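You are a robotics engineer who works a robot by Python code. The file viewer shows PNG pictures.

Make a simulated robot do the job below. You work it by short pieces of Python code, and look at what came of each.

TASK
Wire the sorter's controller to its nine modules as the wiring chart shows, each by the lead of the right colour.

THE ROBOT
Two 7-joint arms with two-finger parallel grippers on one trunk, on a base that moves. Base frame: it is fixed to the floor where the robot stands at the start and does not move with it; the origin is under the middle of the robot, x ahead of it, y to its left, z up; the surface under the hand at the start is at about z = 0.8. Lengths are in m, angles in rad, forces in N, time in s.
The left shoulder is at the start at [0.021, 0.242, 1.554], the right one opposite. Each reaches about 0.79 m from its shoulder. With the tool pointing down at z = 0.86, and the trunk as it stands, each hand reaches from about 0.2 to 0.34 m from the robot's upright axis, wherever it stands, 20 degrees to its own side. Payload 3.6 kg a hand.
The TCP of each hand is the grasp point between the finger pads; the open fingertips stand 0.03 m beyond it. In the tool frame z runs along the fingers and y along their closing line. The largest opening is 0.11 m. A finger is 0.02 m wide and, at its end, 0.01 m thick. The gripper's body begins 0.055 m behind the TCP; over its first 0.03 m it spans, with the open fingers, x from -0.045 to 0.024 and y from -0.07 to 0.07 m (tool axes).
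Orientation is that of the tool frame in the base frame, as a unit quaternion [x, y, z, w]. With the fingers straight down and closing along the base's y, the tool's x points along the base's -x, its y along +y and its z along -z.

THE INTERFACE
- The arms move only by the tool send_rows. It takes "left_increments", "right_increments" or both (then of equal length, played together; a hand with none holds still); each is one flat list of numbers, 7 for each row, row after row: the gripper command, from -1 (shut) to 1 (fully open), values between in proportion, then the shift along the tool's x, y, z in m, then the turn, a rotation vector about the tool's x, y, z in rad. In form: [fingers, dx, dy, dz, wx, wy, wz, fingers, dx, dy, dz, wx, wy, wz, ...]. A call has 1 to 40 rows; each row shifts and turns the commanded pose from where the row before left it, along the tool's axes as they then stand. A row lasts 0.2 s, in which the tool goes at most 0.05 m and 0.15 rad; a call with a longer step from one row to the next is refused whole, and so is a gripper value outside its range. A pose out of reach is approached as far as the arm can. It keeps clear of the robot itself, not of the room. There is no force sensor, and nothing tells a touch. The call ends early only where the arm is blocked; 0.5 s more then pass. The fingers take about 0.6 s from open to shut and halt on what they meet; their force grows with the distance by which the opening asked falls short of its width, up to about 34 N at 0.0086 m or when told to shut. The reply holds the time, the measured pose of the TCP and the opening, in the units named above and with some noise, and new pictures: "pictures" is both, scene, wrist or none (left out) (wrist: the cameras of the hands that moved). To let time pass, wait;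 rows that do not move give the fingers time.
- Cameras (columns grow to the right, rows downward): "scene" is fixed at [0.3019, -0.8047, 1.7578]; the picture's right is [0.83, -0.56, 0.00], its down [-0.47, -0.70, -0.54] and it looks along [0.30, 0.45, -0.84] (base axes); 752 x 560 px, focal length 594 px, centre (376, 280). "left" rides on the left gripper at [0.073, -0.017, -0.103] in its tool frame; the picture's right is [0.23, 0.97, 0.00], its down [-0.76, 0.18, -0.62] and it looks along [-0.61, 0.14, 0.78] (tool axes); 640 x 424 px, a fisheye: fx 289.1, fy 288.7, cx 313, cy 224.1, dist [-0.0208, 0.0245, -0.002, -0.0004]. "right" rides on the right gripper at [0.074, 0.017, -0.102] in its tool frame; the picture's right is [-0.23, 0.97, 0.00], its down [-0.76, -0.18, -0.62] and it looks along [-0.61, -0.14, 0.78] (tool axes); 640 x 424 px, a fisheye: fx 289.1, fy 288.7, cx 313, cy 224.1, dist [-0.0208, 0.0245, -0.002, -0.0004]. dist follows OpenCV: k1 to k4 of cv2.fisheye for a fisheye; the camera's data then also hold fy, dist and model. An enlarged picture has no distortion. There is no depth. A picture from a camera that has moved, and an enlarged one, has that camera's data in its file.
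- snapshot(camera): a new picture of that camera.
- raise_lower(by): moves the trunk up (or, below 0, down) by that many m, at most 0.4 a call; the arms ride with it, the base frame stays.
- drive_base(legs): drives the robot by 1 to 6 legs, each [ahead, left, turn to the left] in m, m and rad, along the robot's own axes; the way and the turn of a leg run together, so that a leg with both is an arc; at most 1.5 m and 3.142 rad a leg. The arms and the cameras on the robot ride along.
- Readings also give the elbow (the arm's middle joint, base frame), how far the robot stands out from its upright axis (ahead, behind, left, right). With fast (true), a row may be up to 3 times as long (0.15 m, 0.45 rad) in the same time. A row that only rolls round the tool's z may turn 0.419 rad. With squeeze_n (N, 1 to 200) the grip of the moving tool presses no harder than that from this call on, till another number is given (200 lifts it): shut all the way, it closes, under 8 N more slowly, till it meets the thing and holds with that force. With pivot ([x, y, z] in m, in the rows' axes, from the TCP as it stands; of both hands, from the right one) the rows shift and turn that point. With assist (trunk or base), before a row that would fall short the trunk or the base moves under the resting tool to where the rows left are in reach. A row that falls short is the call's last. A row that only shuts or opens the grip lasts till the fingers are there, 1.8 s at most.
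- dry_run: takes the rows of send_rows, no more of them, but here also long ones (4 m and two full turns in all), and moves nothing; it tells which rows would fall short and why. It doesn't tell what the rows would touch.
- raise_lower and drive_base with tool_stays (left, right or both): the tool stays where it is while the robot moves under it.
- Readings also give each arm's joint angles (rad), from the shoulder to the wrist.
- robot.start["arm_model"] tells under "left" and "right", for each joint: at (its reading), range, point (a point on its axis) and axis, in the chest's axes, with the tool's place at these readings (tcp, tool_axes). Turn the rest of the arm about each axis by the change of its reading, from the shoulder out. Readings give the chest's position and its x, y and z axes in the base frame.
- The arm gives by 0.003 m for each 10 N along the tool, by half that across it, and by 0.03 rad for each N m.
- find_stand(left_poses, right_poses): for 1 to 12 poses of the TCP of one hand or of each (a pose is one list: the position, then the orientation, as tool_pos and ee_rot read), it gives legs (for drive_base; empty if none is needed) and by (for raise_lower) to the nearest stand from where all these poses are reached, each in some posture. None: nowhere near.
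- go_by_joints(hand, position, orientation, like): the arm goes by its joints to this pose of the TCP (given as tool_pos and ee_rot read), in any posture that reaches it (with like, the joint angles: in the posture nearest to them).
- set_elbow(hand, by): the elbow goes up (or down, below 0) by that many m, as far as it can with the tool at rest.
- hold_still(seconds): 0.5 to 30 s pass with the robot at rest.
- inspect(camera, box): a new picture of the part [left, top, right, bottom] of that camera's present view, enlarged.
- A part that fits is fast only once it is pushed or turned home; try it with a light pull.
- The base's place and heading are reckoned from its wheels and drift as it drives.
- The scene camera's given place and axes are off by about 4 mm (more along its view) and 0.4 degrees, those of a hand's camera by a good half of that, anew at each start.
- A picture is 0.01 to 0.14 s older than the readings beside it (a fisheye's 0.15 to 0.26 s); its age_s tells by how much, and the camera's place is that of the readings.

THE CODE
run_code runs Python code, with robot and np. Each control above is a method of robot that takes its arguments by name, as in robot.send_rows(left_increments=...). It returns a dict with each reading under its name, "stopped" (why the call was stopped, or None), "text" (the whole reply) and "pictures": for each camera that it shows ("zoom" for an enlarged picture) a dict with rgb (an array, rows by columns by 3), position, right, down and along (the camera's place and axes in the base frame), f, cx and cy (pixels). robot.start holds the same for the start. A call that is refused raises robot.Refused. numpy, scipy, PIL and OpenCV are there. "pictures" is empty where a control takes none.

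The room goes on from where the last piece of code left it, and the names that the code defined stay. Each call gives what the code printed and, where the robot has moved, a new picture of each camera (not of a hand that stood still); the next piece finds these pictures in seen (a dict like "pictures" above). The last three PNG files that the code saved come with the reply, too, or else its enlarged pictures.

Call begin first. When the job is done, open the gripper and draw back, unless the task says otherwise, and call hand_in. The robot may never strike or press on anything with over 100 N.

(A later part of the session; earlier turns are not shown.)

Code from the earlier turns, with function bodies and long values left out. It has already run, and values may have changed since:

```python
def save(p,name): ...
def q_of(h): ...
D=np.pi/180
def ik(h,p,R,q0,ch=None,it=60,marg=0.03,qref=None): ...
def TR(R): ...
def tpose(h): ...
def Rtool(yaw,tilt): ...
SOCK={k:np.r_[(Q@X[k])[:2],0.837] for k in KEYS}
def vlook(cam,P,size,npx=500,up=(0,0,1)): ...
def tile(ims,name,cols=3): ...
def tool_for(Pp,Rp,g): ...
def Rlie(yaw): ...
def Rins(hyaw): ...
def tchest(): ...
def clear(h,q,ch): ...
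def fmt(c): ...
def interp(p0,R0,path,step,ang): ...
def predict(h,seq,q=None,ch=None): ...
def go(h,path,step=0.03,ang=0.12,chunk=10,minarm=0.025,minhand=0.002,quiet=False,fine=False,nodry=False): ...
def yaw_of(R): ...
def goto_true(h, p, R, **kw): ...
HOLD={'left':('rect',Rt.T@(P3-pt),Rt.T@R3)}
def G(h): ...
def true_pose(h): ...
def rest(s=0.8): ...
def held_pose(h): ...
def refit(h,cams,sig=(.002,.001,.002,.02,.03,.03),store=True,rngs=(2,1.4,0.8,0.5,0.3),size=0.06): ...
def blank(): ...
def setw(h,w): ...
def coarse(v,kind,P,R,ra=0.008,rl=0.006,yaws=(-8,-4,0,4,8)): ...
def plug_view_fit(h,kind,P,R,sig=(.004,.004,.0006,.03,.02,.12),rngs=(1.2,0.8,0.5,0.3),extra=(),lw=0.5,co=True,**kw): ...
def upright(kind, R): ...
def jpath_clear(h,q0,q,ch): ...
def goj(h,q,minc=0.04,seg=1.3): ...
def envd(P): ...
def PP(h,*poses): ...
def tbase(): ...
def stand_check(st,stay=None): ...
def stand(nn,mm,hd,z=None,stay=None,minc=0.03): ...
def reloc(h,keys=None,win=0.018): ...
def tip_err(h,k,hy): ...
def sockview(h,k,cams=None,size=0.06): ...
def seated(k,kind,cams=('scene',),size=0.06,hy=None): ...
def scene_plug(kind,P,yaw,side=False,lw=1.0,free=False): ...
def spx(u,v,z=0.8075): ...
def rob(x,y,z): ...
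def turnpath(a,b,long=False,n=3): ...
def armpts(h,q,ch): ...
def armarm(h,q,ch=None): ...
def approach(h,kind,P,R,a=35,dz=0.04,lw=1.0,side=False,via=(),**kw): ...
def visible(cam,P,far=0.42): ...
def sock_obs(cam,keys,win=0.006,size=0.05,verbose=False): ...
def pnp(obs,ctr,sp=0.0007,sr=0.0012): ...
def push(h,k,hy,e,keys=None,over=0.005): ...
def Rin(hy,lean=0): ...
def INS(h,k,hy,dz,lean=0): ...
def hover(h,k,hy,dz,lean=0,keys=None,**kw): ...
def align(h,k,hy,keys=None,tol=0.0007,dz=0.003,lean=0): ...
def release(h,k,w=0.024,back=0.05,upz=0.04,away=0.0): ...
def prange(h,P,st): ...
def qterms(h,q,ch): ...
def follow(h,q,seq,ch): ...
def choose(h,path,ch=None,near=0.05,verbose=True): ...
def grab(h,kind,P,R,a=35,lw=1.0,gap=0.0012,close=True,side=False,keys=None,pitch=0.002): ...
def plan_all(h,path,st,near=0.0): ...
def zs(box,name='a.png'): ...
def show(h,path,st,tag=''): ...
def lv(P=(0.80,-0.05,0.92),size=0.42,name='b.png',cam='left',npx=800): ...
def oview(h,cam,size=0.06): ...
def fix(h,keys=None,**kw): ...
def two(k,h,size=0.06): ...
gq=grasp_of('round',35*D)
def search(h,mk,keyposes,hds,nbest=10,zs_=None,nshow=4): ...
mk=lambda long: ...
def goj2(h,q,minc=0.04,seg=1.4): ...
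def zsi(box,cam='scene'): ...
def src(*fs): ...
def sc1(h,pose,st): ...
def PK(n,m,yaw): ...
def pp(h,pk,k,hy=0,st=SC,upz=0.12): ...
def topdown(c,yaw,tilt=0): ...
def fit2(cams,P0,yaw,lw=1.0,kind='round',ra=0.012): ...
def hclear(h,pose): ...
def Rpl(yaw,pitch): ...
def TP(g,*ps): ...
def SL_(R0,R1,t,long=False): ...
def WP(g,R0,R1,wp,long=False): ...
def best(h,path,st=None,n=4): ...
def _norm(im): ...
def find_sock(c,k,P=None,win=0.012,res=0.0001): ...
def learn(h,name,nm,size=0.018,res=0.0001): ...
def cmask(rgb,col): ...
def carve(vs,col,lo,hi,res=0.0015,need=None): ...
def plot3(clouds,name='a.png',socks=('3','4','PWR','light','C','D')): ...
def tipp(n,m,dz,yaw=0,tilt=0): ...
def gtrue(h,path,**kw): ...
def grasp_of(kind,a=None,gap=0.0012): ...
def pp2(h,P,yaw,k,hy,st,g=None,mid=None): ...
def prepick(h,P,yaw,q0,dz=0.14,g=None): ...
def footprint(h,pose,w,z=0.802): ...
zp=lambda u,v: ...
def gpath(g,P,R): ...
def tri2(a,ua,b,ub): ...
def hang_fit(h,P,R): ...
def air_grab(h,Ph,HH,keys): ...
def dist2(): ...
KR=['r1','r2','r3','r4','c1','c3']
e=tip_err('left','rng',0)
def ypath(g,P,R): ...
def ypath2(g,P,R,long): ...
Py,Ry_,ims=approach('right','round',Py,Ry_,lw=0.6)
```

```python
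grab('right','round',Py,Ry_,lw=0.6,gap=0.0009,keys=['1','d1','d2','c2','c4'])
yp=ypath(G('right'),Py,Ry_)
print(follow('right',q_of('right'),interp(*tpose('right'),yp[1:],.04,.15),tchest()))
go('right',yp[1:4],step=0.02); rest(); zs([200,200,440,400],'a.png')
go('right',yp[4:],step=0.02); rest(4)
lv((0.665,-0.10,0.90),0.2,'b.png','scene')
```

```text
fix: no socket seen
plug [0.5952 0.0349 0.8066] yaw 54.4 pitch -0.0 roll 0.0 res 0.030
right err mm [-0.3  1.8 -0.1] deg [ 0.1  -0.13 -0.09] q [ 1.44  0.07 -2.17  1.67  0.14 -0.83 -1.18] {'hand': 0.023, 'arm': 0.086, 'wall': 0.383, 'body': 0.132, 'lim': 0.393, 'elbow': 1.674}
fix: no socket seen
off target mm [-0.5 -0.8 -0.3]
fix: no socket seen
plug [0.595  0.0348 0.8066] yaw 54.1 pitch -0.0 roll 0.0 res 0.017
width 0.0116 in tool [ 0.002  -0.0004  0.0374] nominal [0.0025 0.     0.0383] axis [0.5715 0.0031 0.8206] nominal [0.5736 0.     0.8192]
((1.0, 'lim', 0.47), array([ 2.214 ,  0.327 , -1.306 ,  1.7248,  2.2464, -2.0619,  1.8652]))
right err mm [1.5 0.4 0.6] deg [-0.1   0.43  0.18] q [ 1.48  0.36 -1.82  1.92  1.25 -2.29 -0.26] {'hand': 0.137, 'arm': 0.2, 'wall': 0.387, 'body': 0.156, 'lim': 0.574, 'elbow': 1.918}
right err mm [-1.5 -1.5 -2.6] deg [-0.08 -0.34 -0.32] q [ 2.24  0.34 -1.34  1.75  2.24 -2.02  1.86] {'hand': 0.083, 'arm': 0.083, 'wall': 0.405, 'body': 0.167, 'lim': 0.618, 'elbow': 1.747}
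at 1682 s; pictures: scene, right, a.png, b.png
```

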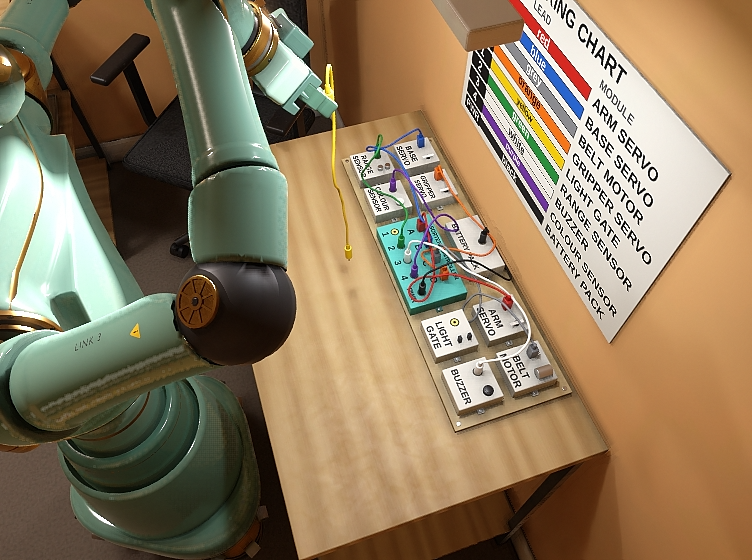

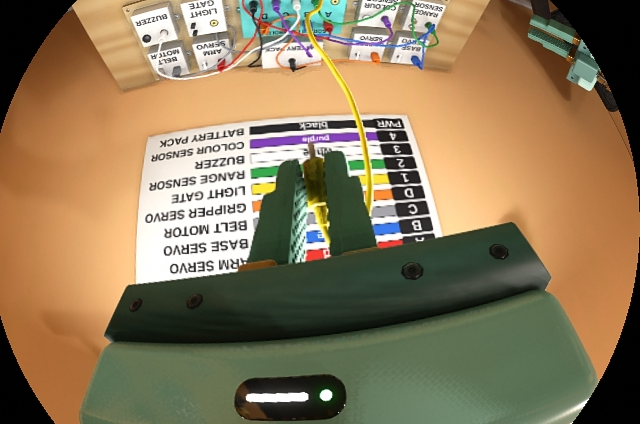

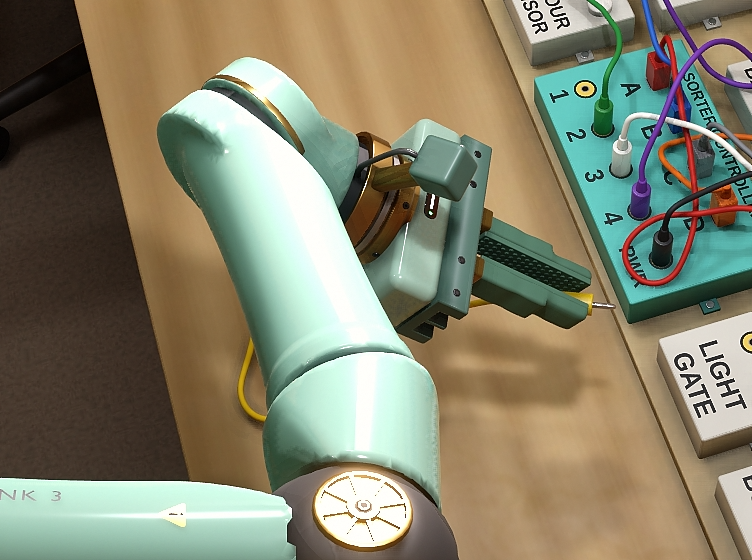

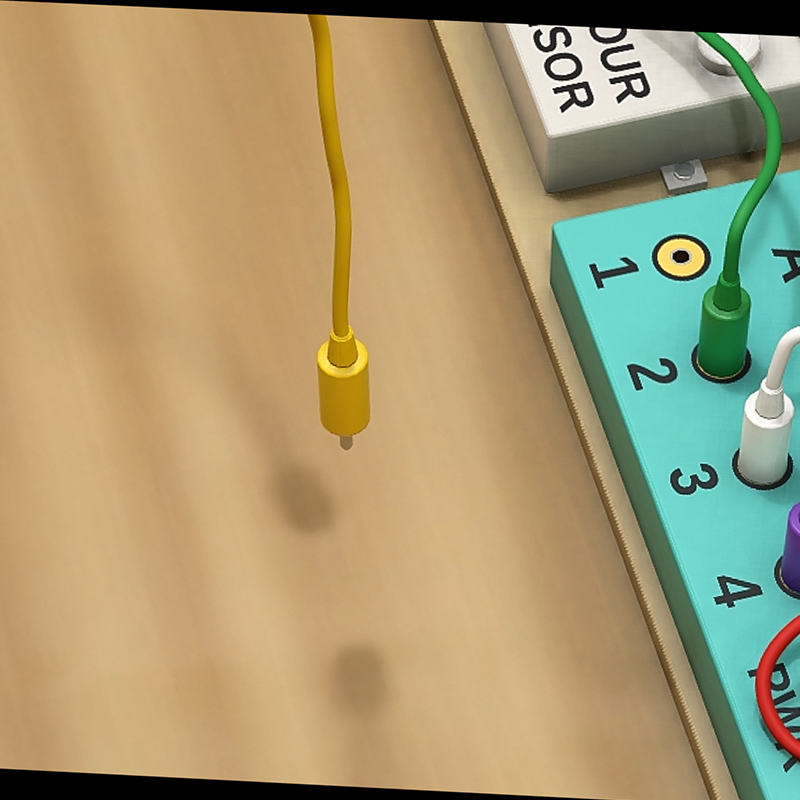

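```python
print(tpose('left'),tpose('right'))
go('left',[(np.array([0.66,0.12,0.98]),Rtool(-70,30)),(np.array([0.63,-0.01,0.93]),Rtool(-40,35))])
rest(); 
try: fix('left',['1','d1','d2','d3','d4','c2'])
except Exception as e: print(e)
vS=vlook('scene',np.array((0.665,-0.10,0.90)),0.2,800); vL=vlook('left',np.array((0.655,-0.09,0.89)),0.2,800)
from PIL import Image
Image.fromarray(np.hstack([vS['rgb'],vL['rgb']])).save('a.png')
```

```text
(array([0.6412, 0.2689, 1.02  ]), array([[-0.3833,  0.8644,  0.3254],
       [ 0.6618,  0.5028, -0.5561],
       [-0.6443,  0.0022, -0.7647]])) (array([ 0.6106, -0.1373,  1.2953]), array([[-0.792 , -0.2551,  0.5547],
       [-0.2125,  0.9669,  0.1413],
       [-0.5724, -0.0059, -0.82  ]]))
left err mm [-2.1  1.8  2.5] deg [-0.32  0.27 -0.29] q [ 1.53  0.8  -1.73  2.08  1.18 -1.06  1.08] {'hand': 0.159, 'arm': 0.24, 'wall': 0.363, 'body': 0.215, 'lim': 0.429, 'elbow': 2.084}
fix left ['1', 'd1', 'd3', 'c2'] [-0.6 -0.9  0.3  1.6 -0.2 -0.9] res 0.05
at 1686 s; pictures: scene, left, a.png
```

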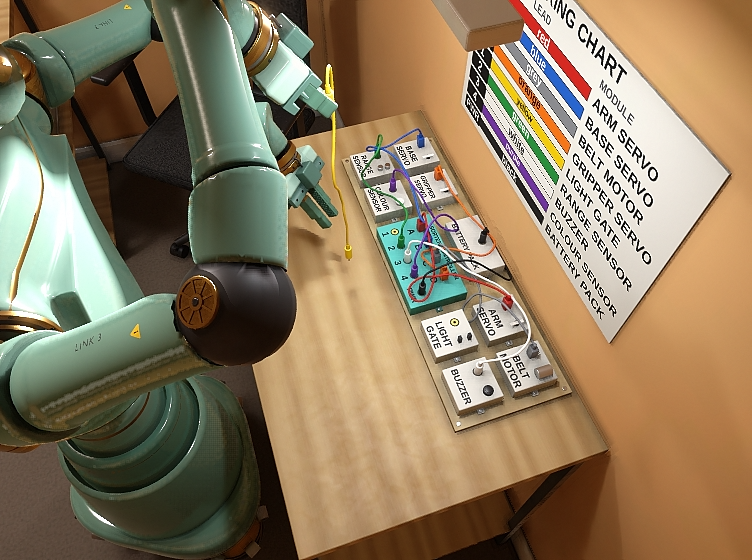

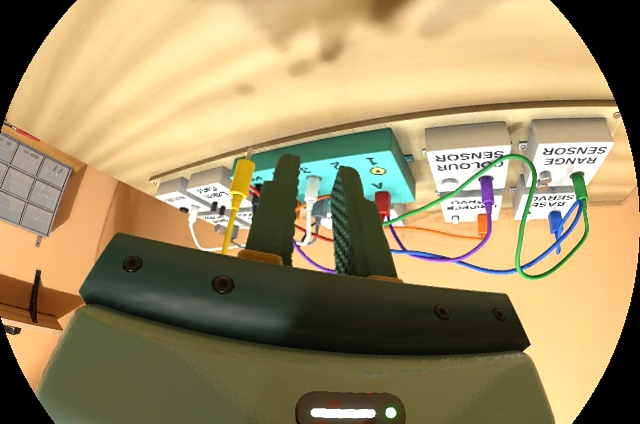

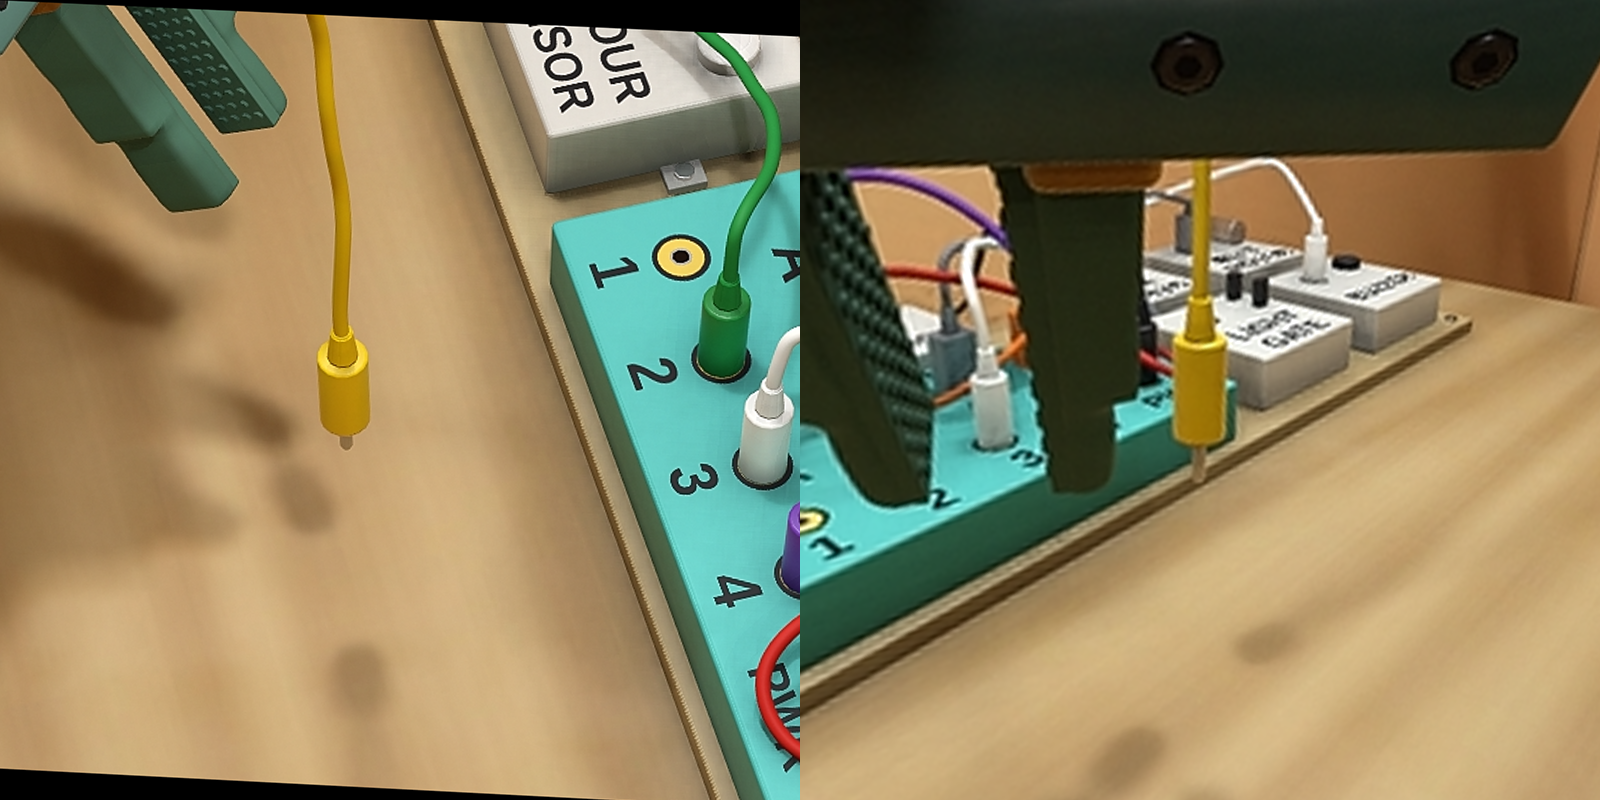

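```python
tip=tri2(vL,(399,483),vS,(346,449)); print(tip)
HH=-20; Ph=tip+[0,0,0.0137]; gh=grasp_of('round',35*D); back=-np.array([np.cos(HH*D),np.sin(HH*D),0])
print(tool_for(Ph+0.06*back,Rins(HH),gh)[0],tool_for(Ph,Rins(HH),gh)[0],true_pose('left')[0])
```

```text
[ 0.6538 -0.0884  0.8672]
[ 0.5785 -0.061   0.9138] [ 0.6348 -0.0815  0.9138] [ 0.6278 -0.0081  0.9325]
at 1686 s; pictures: none, as the robot has not moved
```

```python
setw('left',0.04)
gtrue('left',[tool_for(Ph+0.06*back,Rins(HH),gh),tool_for(Ph+0.03*back,Rins(HH),gh)],step=0.02)
rest(0.8); K1=['1','d1','d2','d3','d4','c2']; fix('left',K1)
Ph,Rh,ims=hang_fit('left',Ph,Rins(HH)); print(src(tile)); tile(ims,'a.png') if True else None
```

```text
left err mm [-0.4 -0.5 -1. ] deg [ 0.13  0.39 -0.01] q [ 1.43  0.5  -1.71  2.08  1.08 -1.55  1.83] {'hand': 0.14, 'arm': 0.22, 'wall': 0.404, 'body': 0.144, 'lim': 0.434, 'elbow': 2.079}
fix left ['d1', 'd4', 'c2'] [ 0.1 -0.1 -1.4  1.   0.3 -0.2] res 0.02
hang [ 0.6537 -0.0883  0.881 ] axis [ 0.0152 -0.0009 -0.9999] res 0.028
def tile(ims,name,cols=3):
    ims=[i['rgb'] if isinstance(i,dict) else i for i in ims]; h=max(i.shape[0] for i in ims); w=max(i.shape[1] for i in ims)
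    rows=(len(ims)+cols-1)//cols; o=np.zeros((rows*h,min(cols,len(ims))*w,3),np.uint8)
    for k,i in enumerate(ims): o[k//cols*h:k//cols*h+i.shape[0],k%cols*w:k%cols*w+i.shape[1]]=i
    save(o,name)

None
at 1689 s; pictures: scene, left, a.png
```

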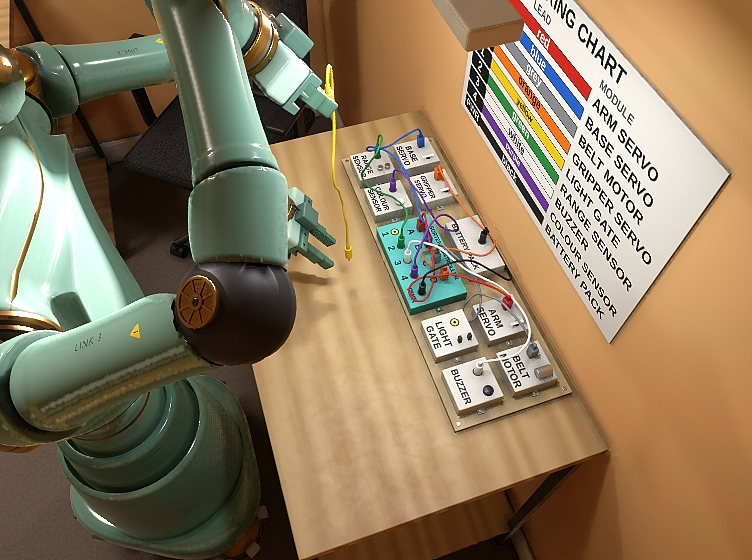

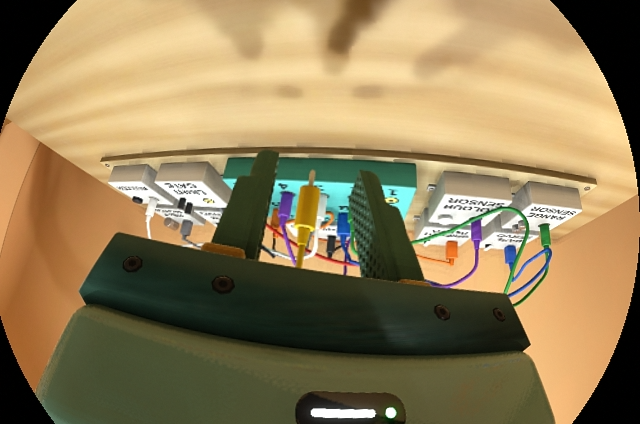

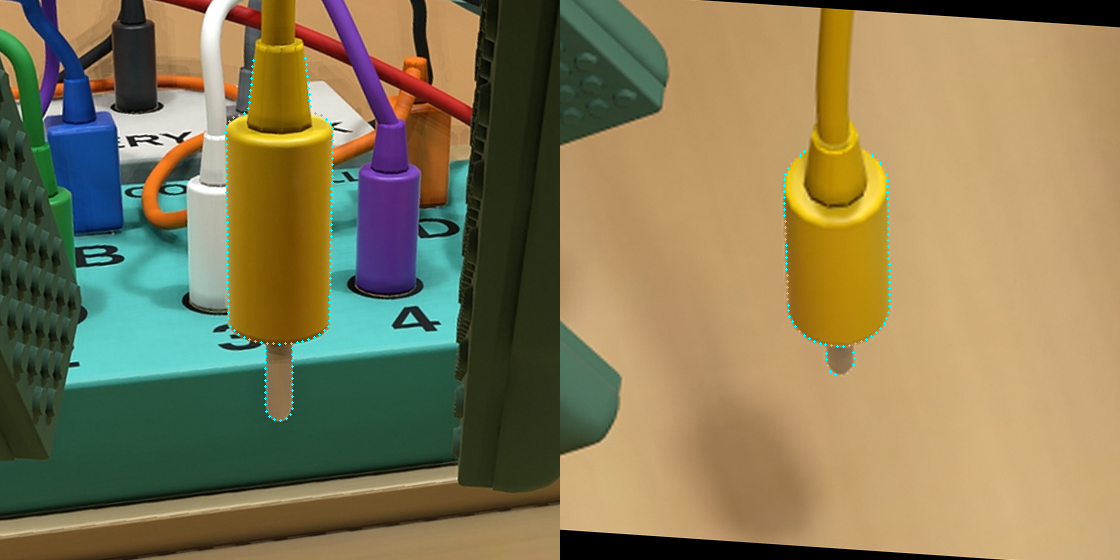

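```python
ims=air_grab('left',Ph,HH,K1); tile(ims,'a.png'); print(HOLD['left'])
```

```text
fix left ['1', 'd1', 'd4', 'c2'] [ 0.6 -0.7 -1.1  0.8  0.  -0.4] res 0.03
hang [ 0.6537 -0.0882  0.8809] axis [ 0.0127 -0.0012 -0.9999] res 0.031
fix left ['1', 'd1', 'd2', 'c2'] [ 0.5 -0.6 -1.   0.5  0.1 -0.8] res 0.03
width 0.0116
refit: shift mm [-0.32  0.12 -0.26] turn deg [0.  0.8 0.2] res 0.029 in tool [ 0.0031 -0.0001  0.0386]
('round', array([ 0.0031, -0.0001,  0.0386]), array([[ 0.5617, -0.002 ,  0.8273],
       [-0.0035, -1.    , -0.    ],
       [ 0.8273, -0.0029, -0.5617]]))
at 1694 s; pictures: scene, left, a.png
```

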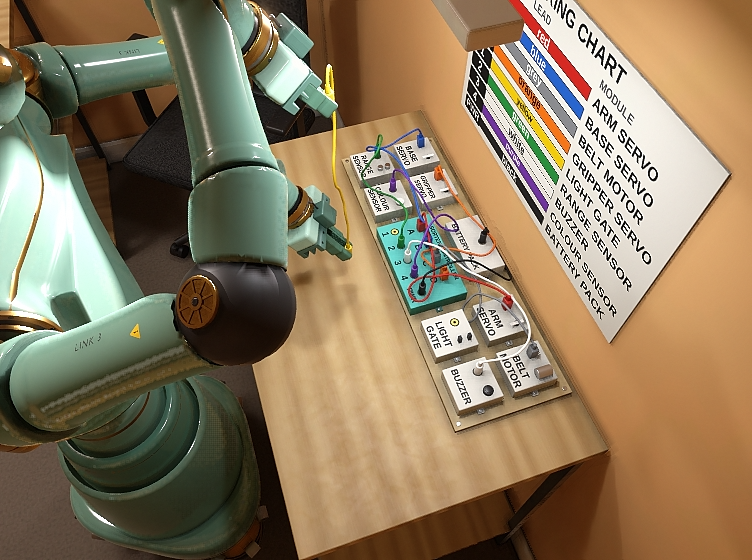

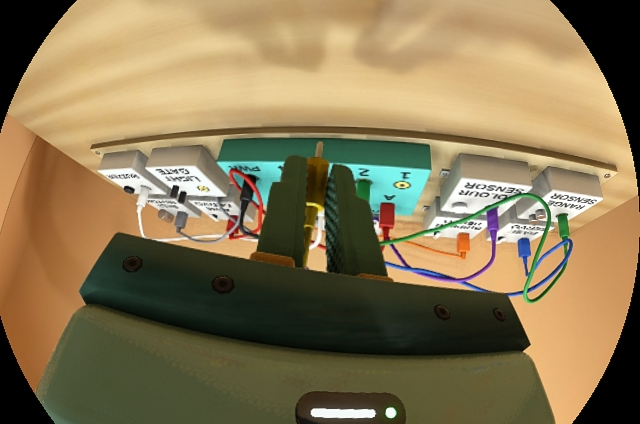

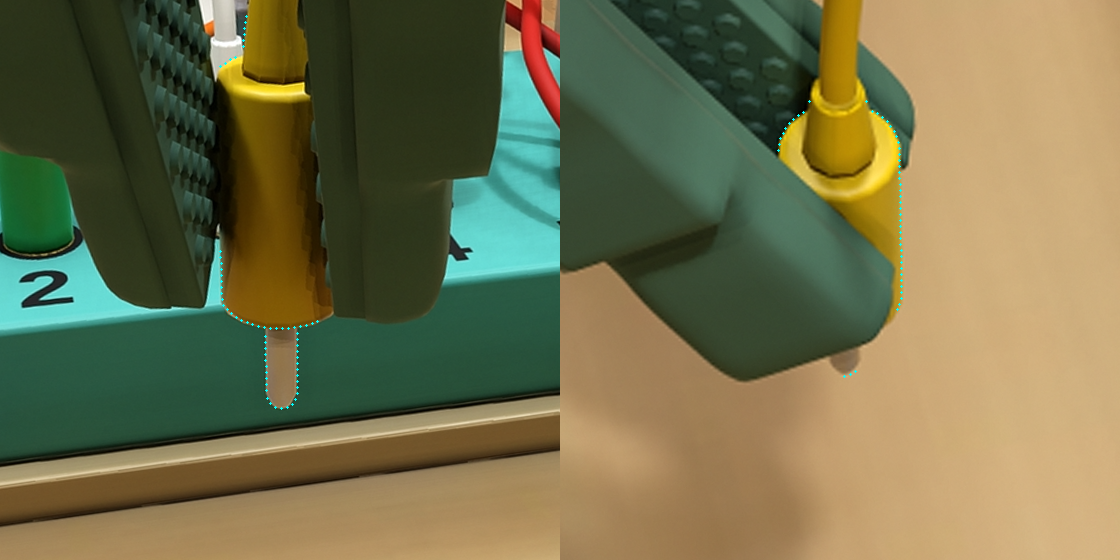

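```python
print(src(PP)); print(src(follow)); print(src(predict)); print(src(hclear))
print(dist2(), held_pose('left')[0], held_pose('right')[0])
```

```text
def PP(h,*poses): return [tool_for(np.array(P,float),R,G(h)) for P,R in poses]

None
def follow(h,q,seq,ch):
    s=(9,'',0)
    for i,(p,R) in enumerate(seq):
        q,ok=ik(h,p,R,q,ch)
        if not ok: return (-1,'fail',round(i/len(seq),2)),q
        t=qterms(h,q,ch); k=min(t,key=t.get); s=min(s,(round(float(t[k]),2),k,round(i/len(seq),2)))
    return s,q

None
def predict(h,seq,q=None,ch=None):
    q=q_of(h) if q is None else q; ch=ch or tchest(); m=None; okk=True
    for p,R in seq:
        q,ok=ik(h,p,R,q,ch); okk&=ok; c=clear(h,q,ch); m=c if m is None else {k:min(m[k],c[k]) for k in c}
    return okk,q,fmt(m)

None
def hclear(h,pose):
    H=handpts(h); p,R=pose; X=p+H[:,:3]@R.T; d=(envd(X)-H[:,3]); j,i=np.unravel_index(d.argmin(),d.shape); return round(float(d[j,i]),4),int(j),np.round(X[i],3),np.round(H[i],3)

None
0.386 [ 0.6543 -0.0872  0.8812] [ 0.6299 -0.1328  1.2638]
at 1694 s; pictures: none, as the robot has not moved
```

```python
def simway(h,path):
    p0,R0=tpose(h); seq=interp(p0,R0,path,0.03,0.12); q=q_of(h); ch=tchest(); o='left' if h=='right' else 'right'
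    for i,(p,R) in enumerate(seq):
        q,ok=ik(h,p,R,q,ch)
        if i%2==0 or i==len(seq)-1: print(i,ok,np.round(p,3),np.round(q,2),'aa %.3f'%armarm(h,q,ch),'d %.3f'%np.linalg.norm(p+R@HOLD[h][1]-held_pose(o)[0]) if h in HOLD and o in HOLD else '',fmt(clear(h,q,ch)))
pathR=PP('right',((0.65,-0.19,1.20),Rins(10)),((0.67,-0.28,1.10),Rins(5)),((0.68,-0.31,1.0),Rins(0)))
simway('right',pathR)
```

```text
0 True [ 0.617 -0.156  1.274] [ 2.19  0.4  -1.36  1.81  2.2  -2.    1.87] aa 0.123 d 0.368 {'hand': 0.083, 'arm': 0.083, 'wall': 0.397, 'body': 0.167, 'lim': 0.666, 'elbow': 1.813}
2 True [ 0.63  -0.193  1.232] [ 2.1   0.52 -1.39  1.93  2.1  -1.97  1.89] aa 0.122 d 0.335 {'hand': 0.098, 'arm': 0.098, 'wall': 0.385, 'body': 0.169, 'lim': 0.587, 'elbow': 1.926}
4 True [ 0.638 -0.228  1.192] [ 2.01  0.63 -1.4   2.02  1.99 -1.94  1.88] aa 0.131 d 0.311 {'hand': 0.123, 'arm': 0.123, 'wall': 0.377, 'body': 0.176, 'lim': 0.489, 'elbow': 2.024}
6 True [ 0.646 -0.264  1.152] [ 1.9   0.74 -1.41  2.09  1.87 -1.9   1.84] aa 0.143 d 0.296 {'hand': 0.154, 'arm': 0.154, 'wall': 0.37, 'body': 0.19, 'lim': 0.42, 'elbow': 2.093}
8 True [ 0.653 -0.288  1.107] [ 1.78  0.82 -1.43  2.13  1.72 -1.84  1.82] aa 0.144 d 0.279 {'hand': 0.193, 'arm': 0.193, 'wall': 0.364, 'body': 0.205, 'lim': 0.38, 'elbow': 2.134}
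10 True [ 0.658 -0.302  1.057] [ 1.66  0.85 -1.46  2.15  1.55 -1.77  1.83] aa 0.133 d 0.260 {'hand': 0.239, 'arm': 0.239, 'wall': 0.359, 'body': 0.215, 'lim': 0.368, 'elbow': 2.145}
11 True [ 0.66  -0.31   1.032] [ 1.6   0.86 -1.48  2.14  1.47 -1.73  1.83] aa 0.128 d 0.254 {'hand': 0.249, 'arm': 0.262, 'wall': 0.356, 'body': 0.218, 'lim': 0.374, 'elbow': 2.139}
at 1694 s; pictures: none, as the robot has not moved
```

```python
go('right',PP('right',((0.65,-0.19,1.20),Rins(10))),step=0.02); print(dist2())
pl=PP('left',((0.675,-0.03,0.89),Rins(0))); go('left',pl,step=0.02); print(dist2(),armarm('left',q_of('left')))
go('right',PP('right',((0.69,-0.26,1.10),Rins(5))),step=0.02); print(dist2(),armarm('left',q_of('left')))
rest(); 
v=vlook('scene',np.array((0.70,-0.14,1.0)),0.5,900); save(v['rgb'],'a.png')
```

```text
right err mm [-1.7  1.3 -0.8] deg [ 0.36  0.09 -0.08] q [ 2.09  0.52 -1.38  1.93  2.1  -1.98  1.9 ] {'hand': 0.099, 'arm': 0.099, 'wall': 0.386, 'body': 0.167, 'lim': 0.581, 'elbow': 1.932}
0.333
left err mm [ 0.5 -1.5 -1.6] deg [ 0.05 -0.18  0.41] q [ 1.46  0.5  -1.67  1.94  1.2  -1.7   2.08] {'hand': 0.15, 'arm': 0.23, 'wall': 0.36, 'body': 0.186, 'lim': 0.572, 'elbow': 1.941}
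0.349 0.11460822113581239
right err mm [1.8 0.1 1. ] deg [-0.1   0.14  0.2 ] q [ 1.84  0.71 -1.42  2.02  1.78 -1.85  1.79] {'hand': 0.162, 'arm': 0.162, 'wall': 0.345, 'body': 0.21, 'lim': 0.497, 'elbow': 2.016}
0.313 0.1390462500725919
at 1700 s; pictures: scene, right, left, a.png
```

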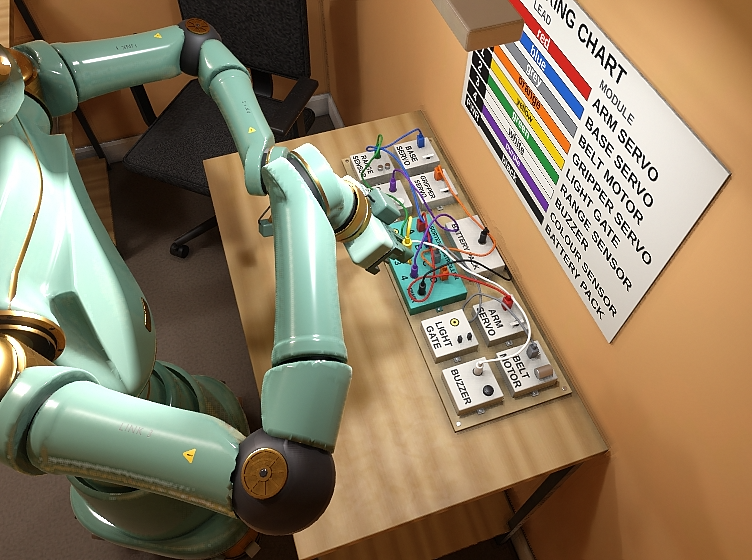

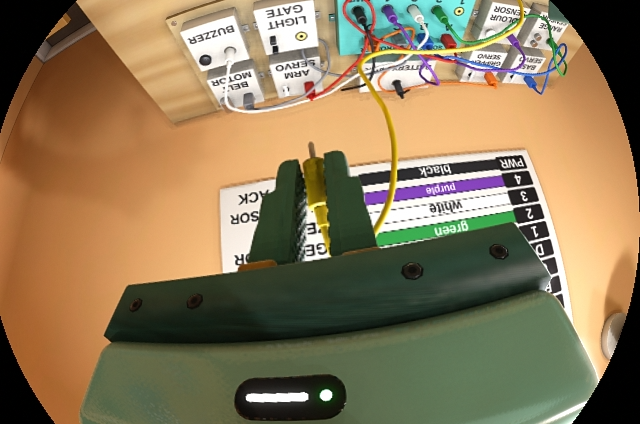

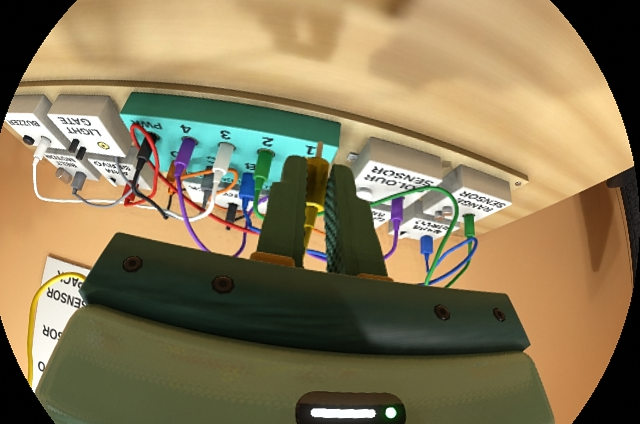

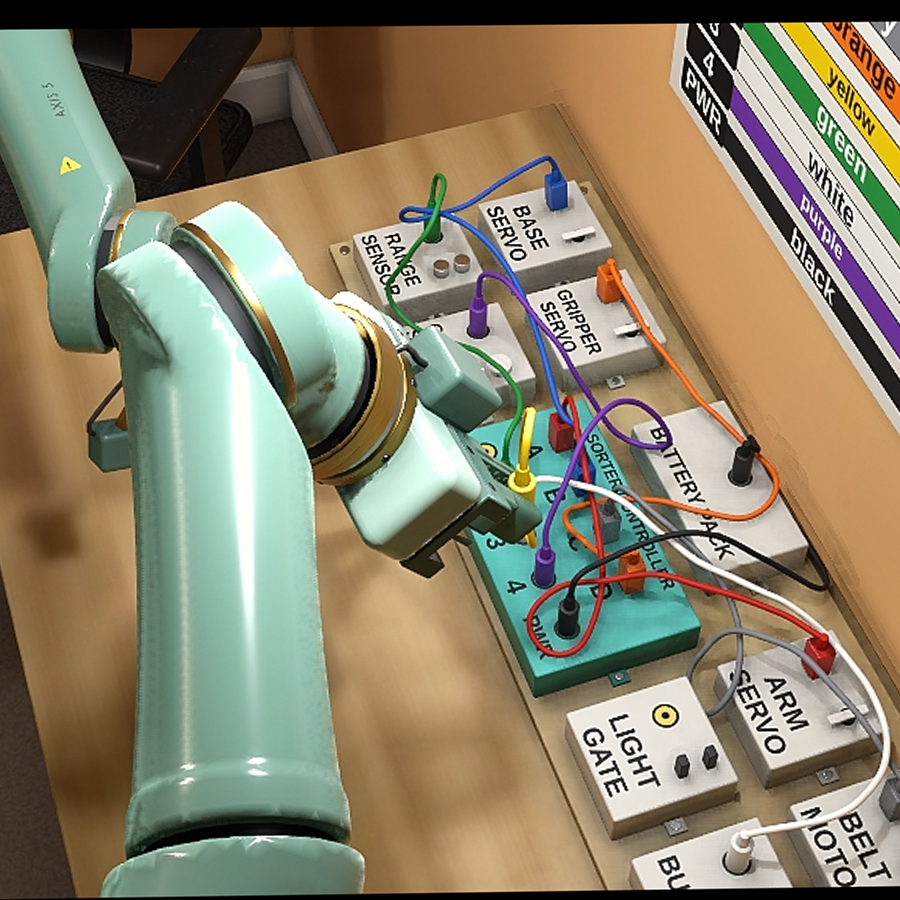

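```python
go('left',PP('left',((0.72,-0.025,0.885),Rins(0))),step=0.02,quiet=True)
go('right',PP('right',((0.75,-0.28,1.0),Rins(0)),((0.79,-0.258,0.90),Rins(0))),step=0.02); print(dist2(),armarm('left',q_of('left')))
rest(); KL=['ga','ht','li','te','bu','d4']; fix('right',KL); ims=refit('right',['right','scene'],store=True); tile(ims,'b.png')
v=vlook('scene',np.array((0.76,-0.14,0.9)),0.4,900); save(v['rgb'],'a.png')
```

```text
right err mm [ 0.4 -0.3 -0.8] deg [-0.14  0.06 -0.01] q [ 1.42  0.52 -1.5   1.55  1.18 -1.43  1.56] {'hand': 0.099, 'arm': 0.195, 'wall': 0.247, 'body': 0.21, 'lim': 0.921, 'elbow': 1.546}
0.246 0.10131318778040058
fix right ['ga', 'ht', 'li', 'te', 'bu'] [-0.4 -0.5  0.8  0.   0.  -0.7] res 0.03
refit: shift mm [ 0.04  0.21 -0.57] turn deg [-0.  -0.2  0.5] res 0.02 in tool [ 0.0016 -0.0006  0.0378]
at 1705 s; pictures: scene, right, left, b.png, a.png
```

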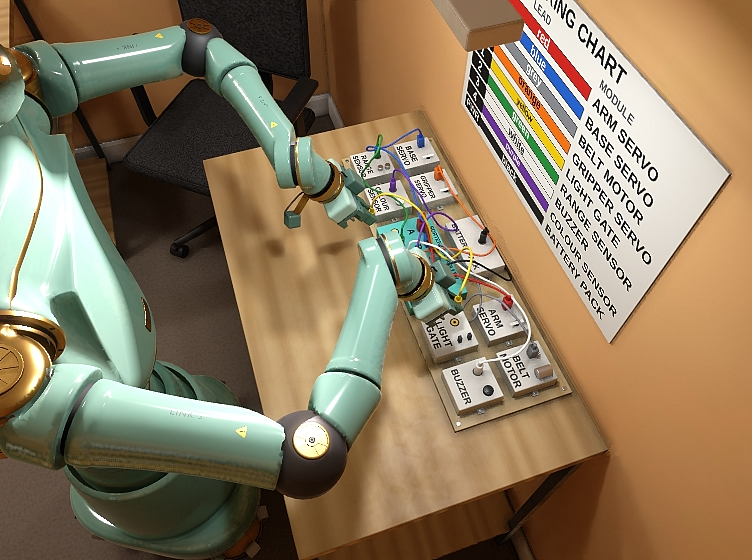

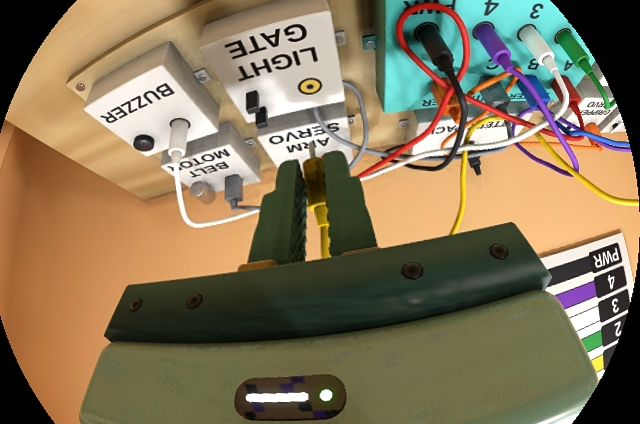

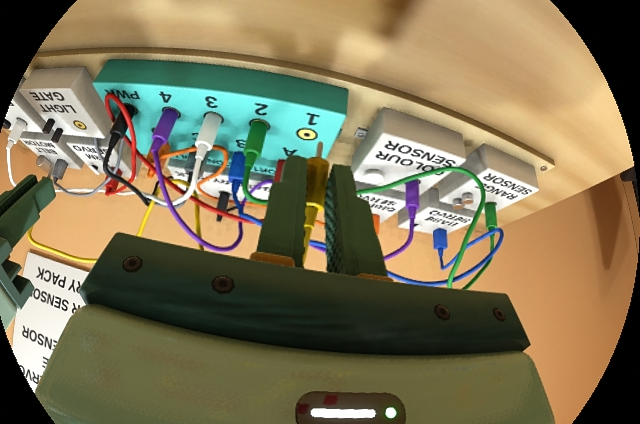

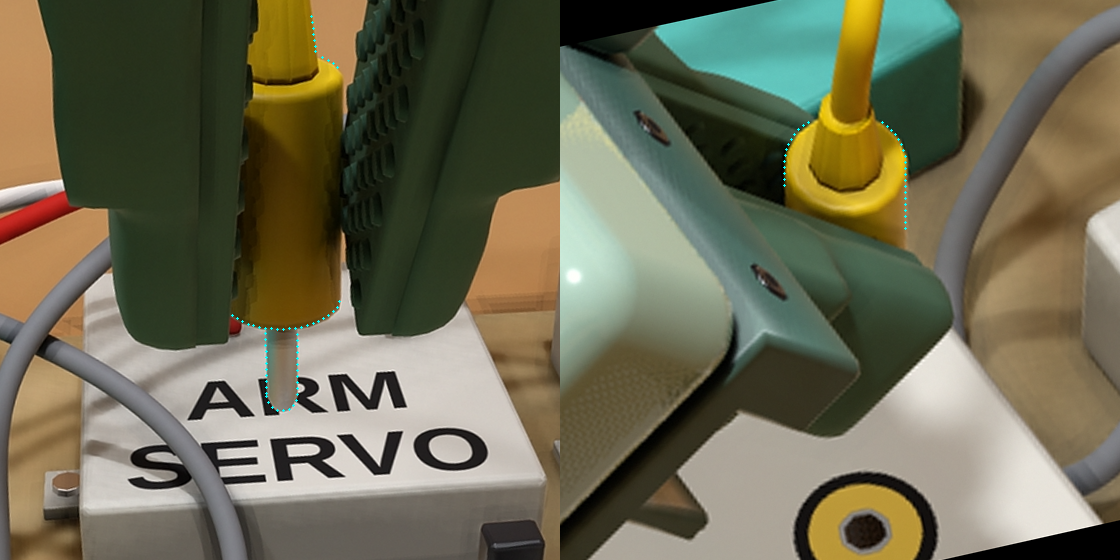

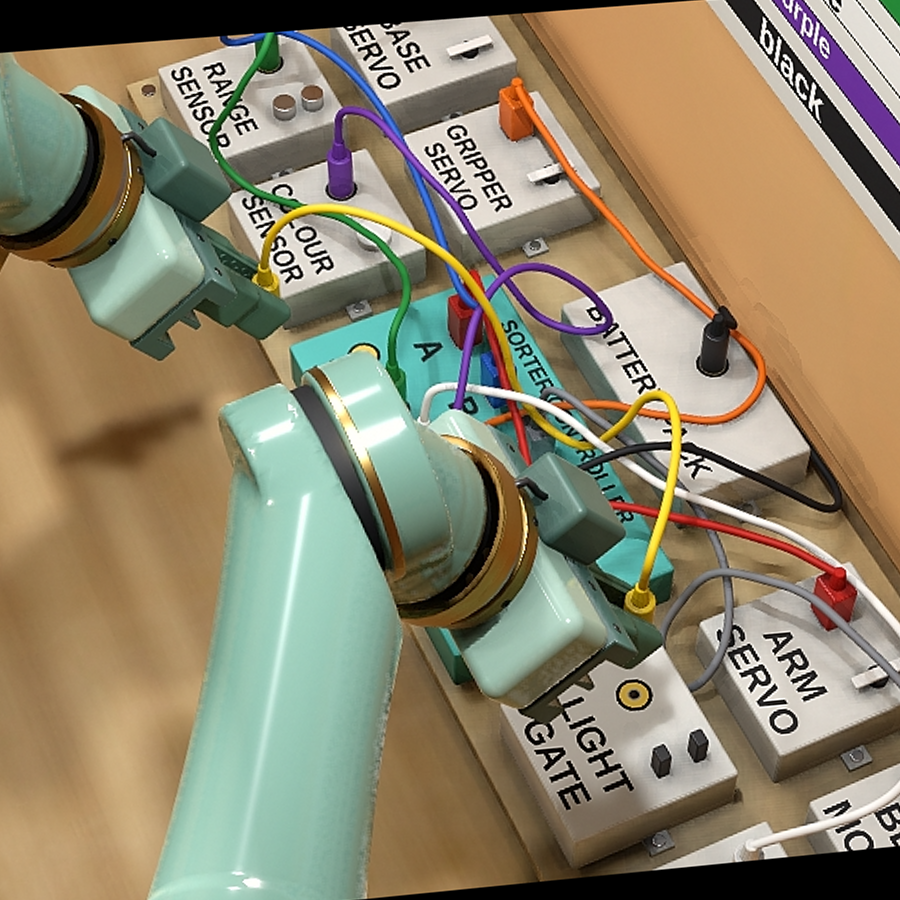

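```python
h,k,hy='right','light',0
goto_true(h,*INS(h,k,hy,0.008),step=0.008); rest(); fix(h,KL); print(tip_err(h,k,hy))
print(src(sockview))
e=align(h,k,hy,KL,tol=0.0006)
tile([vlook('right',SOCK[k]+[0,0,0.012],0.09,560),vlook('scene',SOCK[k]+[0,0,0.012],0.09,560)],'a.png')
```

```text
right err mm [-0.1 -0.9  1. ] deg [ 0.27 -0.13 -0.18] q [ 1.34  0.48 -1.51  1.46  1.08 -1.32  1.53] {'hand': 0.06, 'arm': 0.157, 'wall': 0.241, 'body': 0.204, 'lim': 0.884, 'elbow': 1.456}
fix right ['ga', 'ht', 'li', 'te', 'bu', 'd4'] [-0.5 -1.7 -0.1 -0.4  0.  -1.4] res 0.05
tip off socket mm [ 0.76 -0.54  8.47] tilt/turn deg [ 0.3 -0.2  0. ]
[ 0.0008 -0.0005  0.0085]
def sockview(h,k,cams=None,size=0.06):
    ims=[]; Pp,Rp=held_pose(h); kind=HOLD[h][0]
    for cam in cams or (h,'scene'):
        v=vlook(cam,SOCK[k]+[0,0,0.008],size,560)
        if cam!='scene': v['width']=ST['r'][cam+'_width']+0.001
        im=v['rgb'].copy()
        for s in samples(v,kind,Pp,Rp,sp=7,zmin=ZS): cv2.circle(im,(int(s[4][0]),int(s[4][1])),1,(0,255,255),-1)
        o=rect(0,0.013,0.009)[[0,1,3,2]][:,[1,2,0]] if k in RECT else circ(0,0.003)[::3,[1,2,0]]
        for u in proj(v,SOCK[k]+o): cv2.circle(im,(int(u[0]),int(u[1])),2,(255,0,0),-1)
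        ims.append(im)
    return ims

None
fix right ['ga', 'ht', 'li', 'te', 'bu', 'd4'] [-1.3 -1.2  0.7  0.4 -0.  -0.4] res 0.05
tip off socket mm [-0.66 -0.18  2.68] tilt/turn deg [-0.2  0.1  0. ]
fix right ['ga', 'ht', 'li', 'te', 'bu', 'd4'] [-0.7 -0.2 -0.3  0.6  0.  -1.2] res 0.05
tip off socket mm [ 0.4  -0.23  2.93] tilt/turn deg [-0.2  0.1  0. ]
at 1710 s; pictures: scene, right, a.png
```

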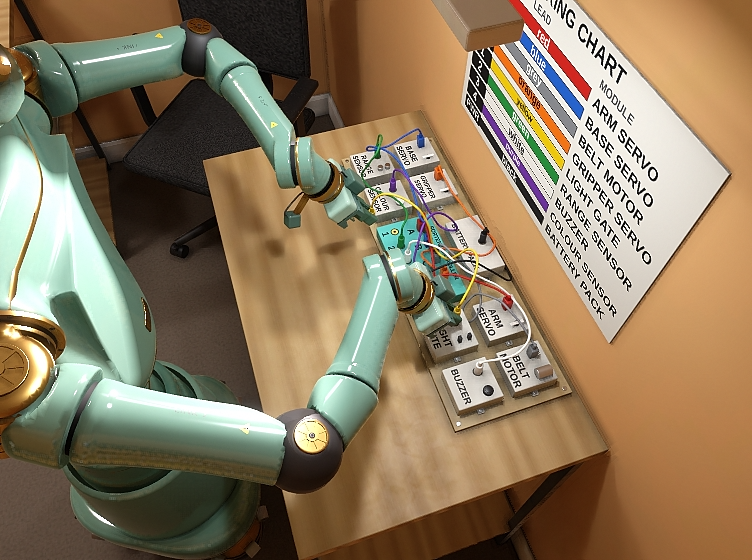

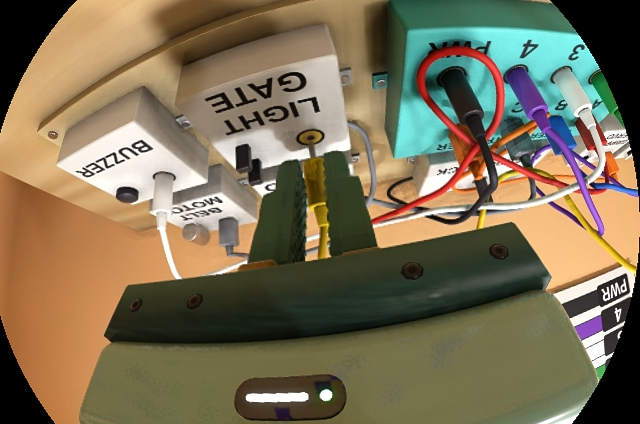

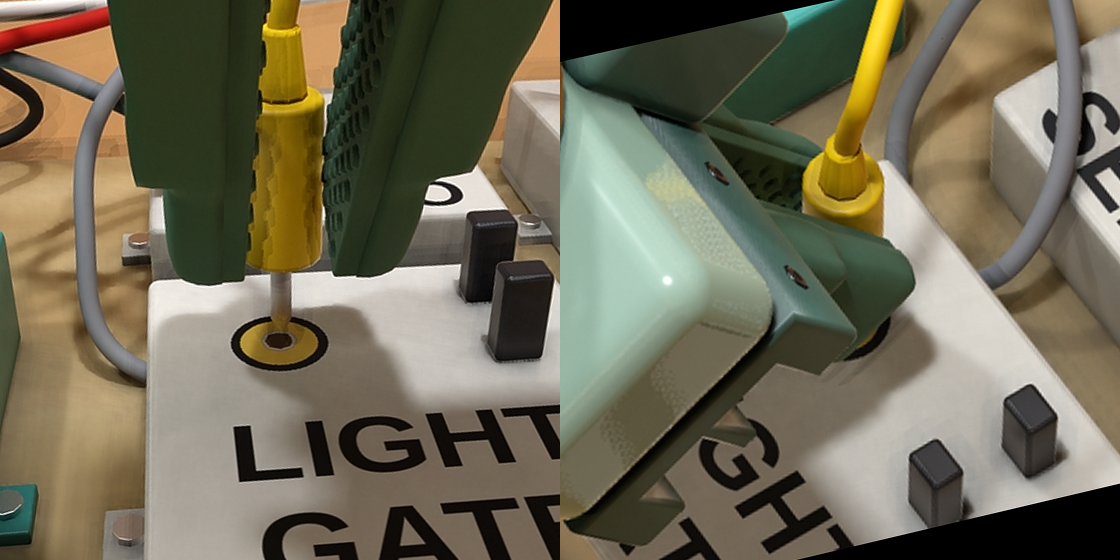

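```python
e=push(h,k,hy,e,KL); rest(); fix(h,KL)
tile([vlook('right',SOCK[k]+[0,0,0.012],0.07,560),vlook('scene',SOCK[k]+[0,0,0.012],0.09,560)],'a.png')
```

```text
fix right ['ga', 'ht', 'li', 'te', 'bu', 'd4'] [-1.2 -0.9  0.4 -0.2  0.1 -0.5] res 0.04
  asked -4.5 tip off socket mm [ 0.21  0.13 -3.04] tilt/turn deg [-0.2  0.1  0. ]
fix right ['ga', 'ht', 'li', 'te', 'bu', 'd4'] [ 0.  -0.4  0.6  0.2 -0.3 -0.4] res 0.05
  asked -13.7 tip off socket mm [ 0.15  0.13 -9.44] tilt/turn deg [-0.3 -0.5  0. ]
fix right ['ga', 'ht', 'li', 'te', 'bu', 'd4'] [ 0.  -0.6 -0.1  2.   0.1 -1.9] res 0.03
  asked -18.7 tip off socket mm [  0.2    0.13 -13.92] tilt/turn deg [-0.3 -0.5  0. ]
fix right ['ga', 'ht', 'li', 'te', 'bu', 'd4'] [-0.6 -1.  -0.   1.1  0.  -0.6] res 0.04
  asked -11.7 tip off socket mm [  0.08   0.1  -13.95] tilt/turn deg [-0.2  0.5  0. ]
  after light pull: moved -0.02 mm
fix right ['ga', 'ht', 'li', 'te', 'bu', 'd4'] [-0.9 -1.1 -0.3 -0.6 -0.1 -0.6] res 0.03
at 1718 s; pictures: scene, right, a.png
```

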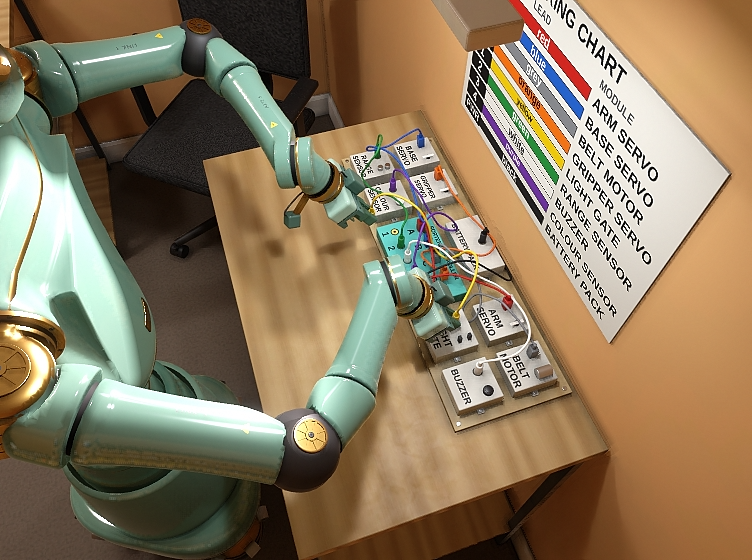

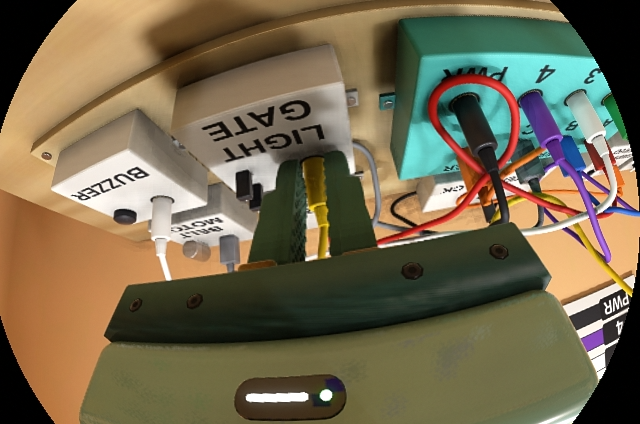

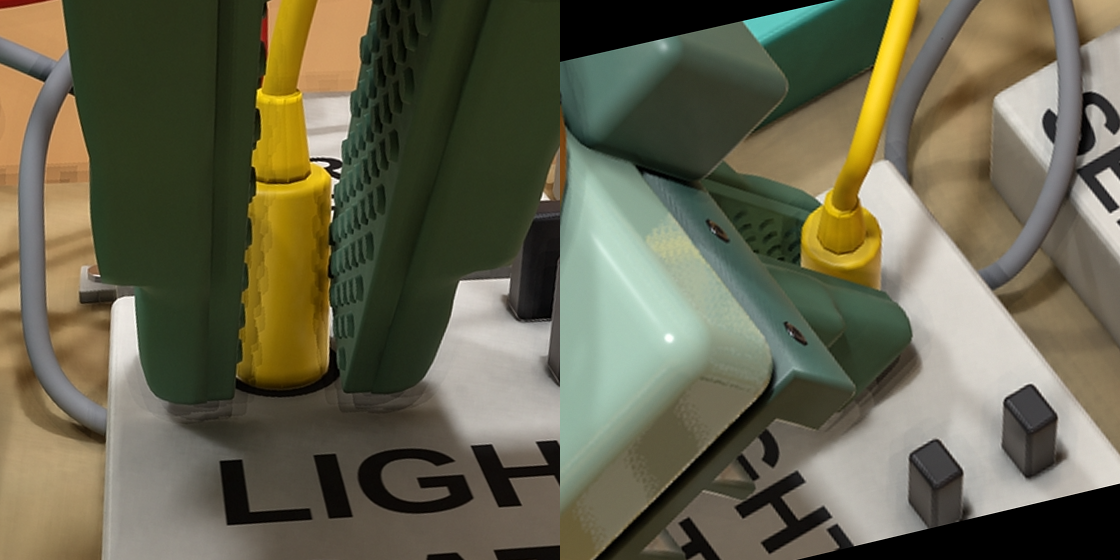

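```python
release('right','light',w=0.018,back=0.06,upz=0.05)
go('right',[(np.array([0.64,-0.36,1.0]),Rtool(10,35))],quiet=True)
h,k,hy='left','1',0
K1=['d1','d2','d3','d4','c2','c4']
rest(); fix(h,K1+['1']); ims=refit(h,[h,'scene'],store=True)
Pp,Rp=held_pose(h); print(Pp)
gtrue(h,[tool_for(SOCK[k]+[-0.025,0,0.012+0.0137],Rins(0),G(h)),INS(h,k,hy,0.009)],step=0.008); rest(); fix(h,K1); tip_err(h,k,hy)
tile(ims+[vlook(h,SOCK[k]+[0,0,0.02],0.1,560),vlook('scene',SOCK[k]+[0,0,0.02],0.1,560)],'a.png',2)
```

```text
width 0.0175 [ 0.7421 -0.2524  0.9666]
fix left ['d1', 'd2', 'd3', 'd4', 'c2', 'c4', '1'] [-0.1 -1.3 -0.2  0.6 -0.2  0.7] res 0.05
refit: shift mm [-0.22 -0.02  0.17] turn deg [-0.   0.6 -0.8] res 0.033 in tool [ 0.0031 -0.0001  0.0384]
[ 0.719  -0.0249  0.886 ]
left err mm [ 1.2  0.  -1.4] deg [-0.23  0.08 -0.34] q [ 1.42  0.4  -1.63  1.51  1.13 -1.38  1.71] {'hand': 0.08, 'arm': 0.164, 'wall': 0.267, 'body': 0.194, 'lim': 0.797, 'elbow': 1.513}
fix left ['d1', 'd2', 'd3', 'd4', 'c2', 'c4'] [-0.1 -1.7 -0.3  1.1 -0.1 -1.4] res 0.03
tip off socket mm [ 0.78 -0.89  7.81] tilt/turn deg [-0.1 -0.1  0. ]
at 1727 s; pictures: scene, right, left, a.png
```

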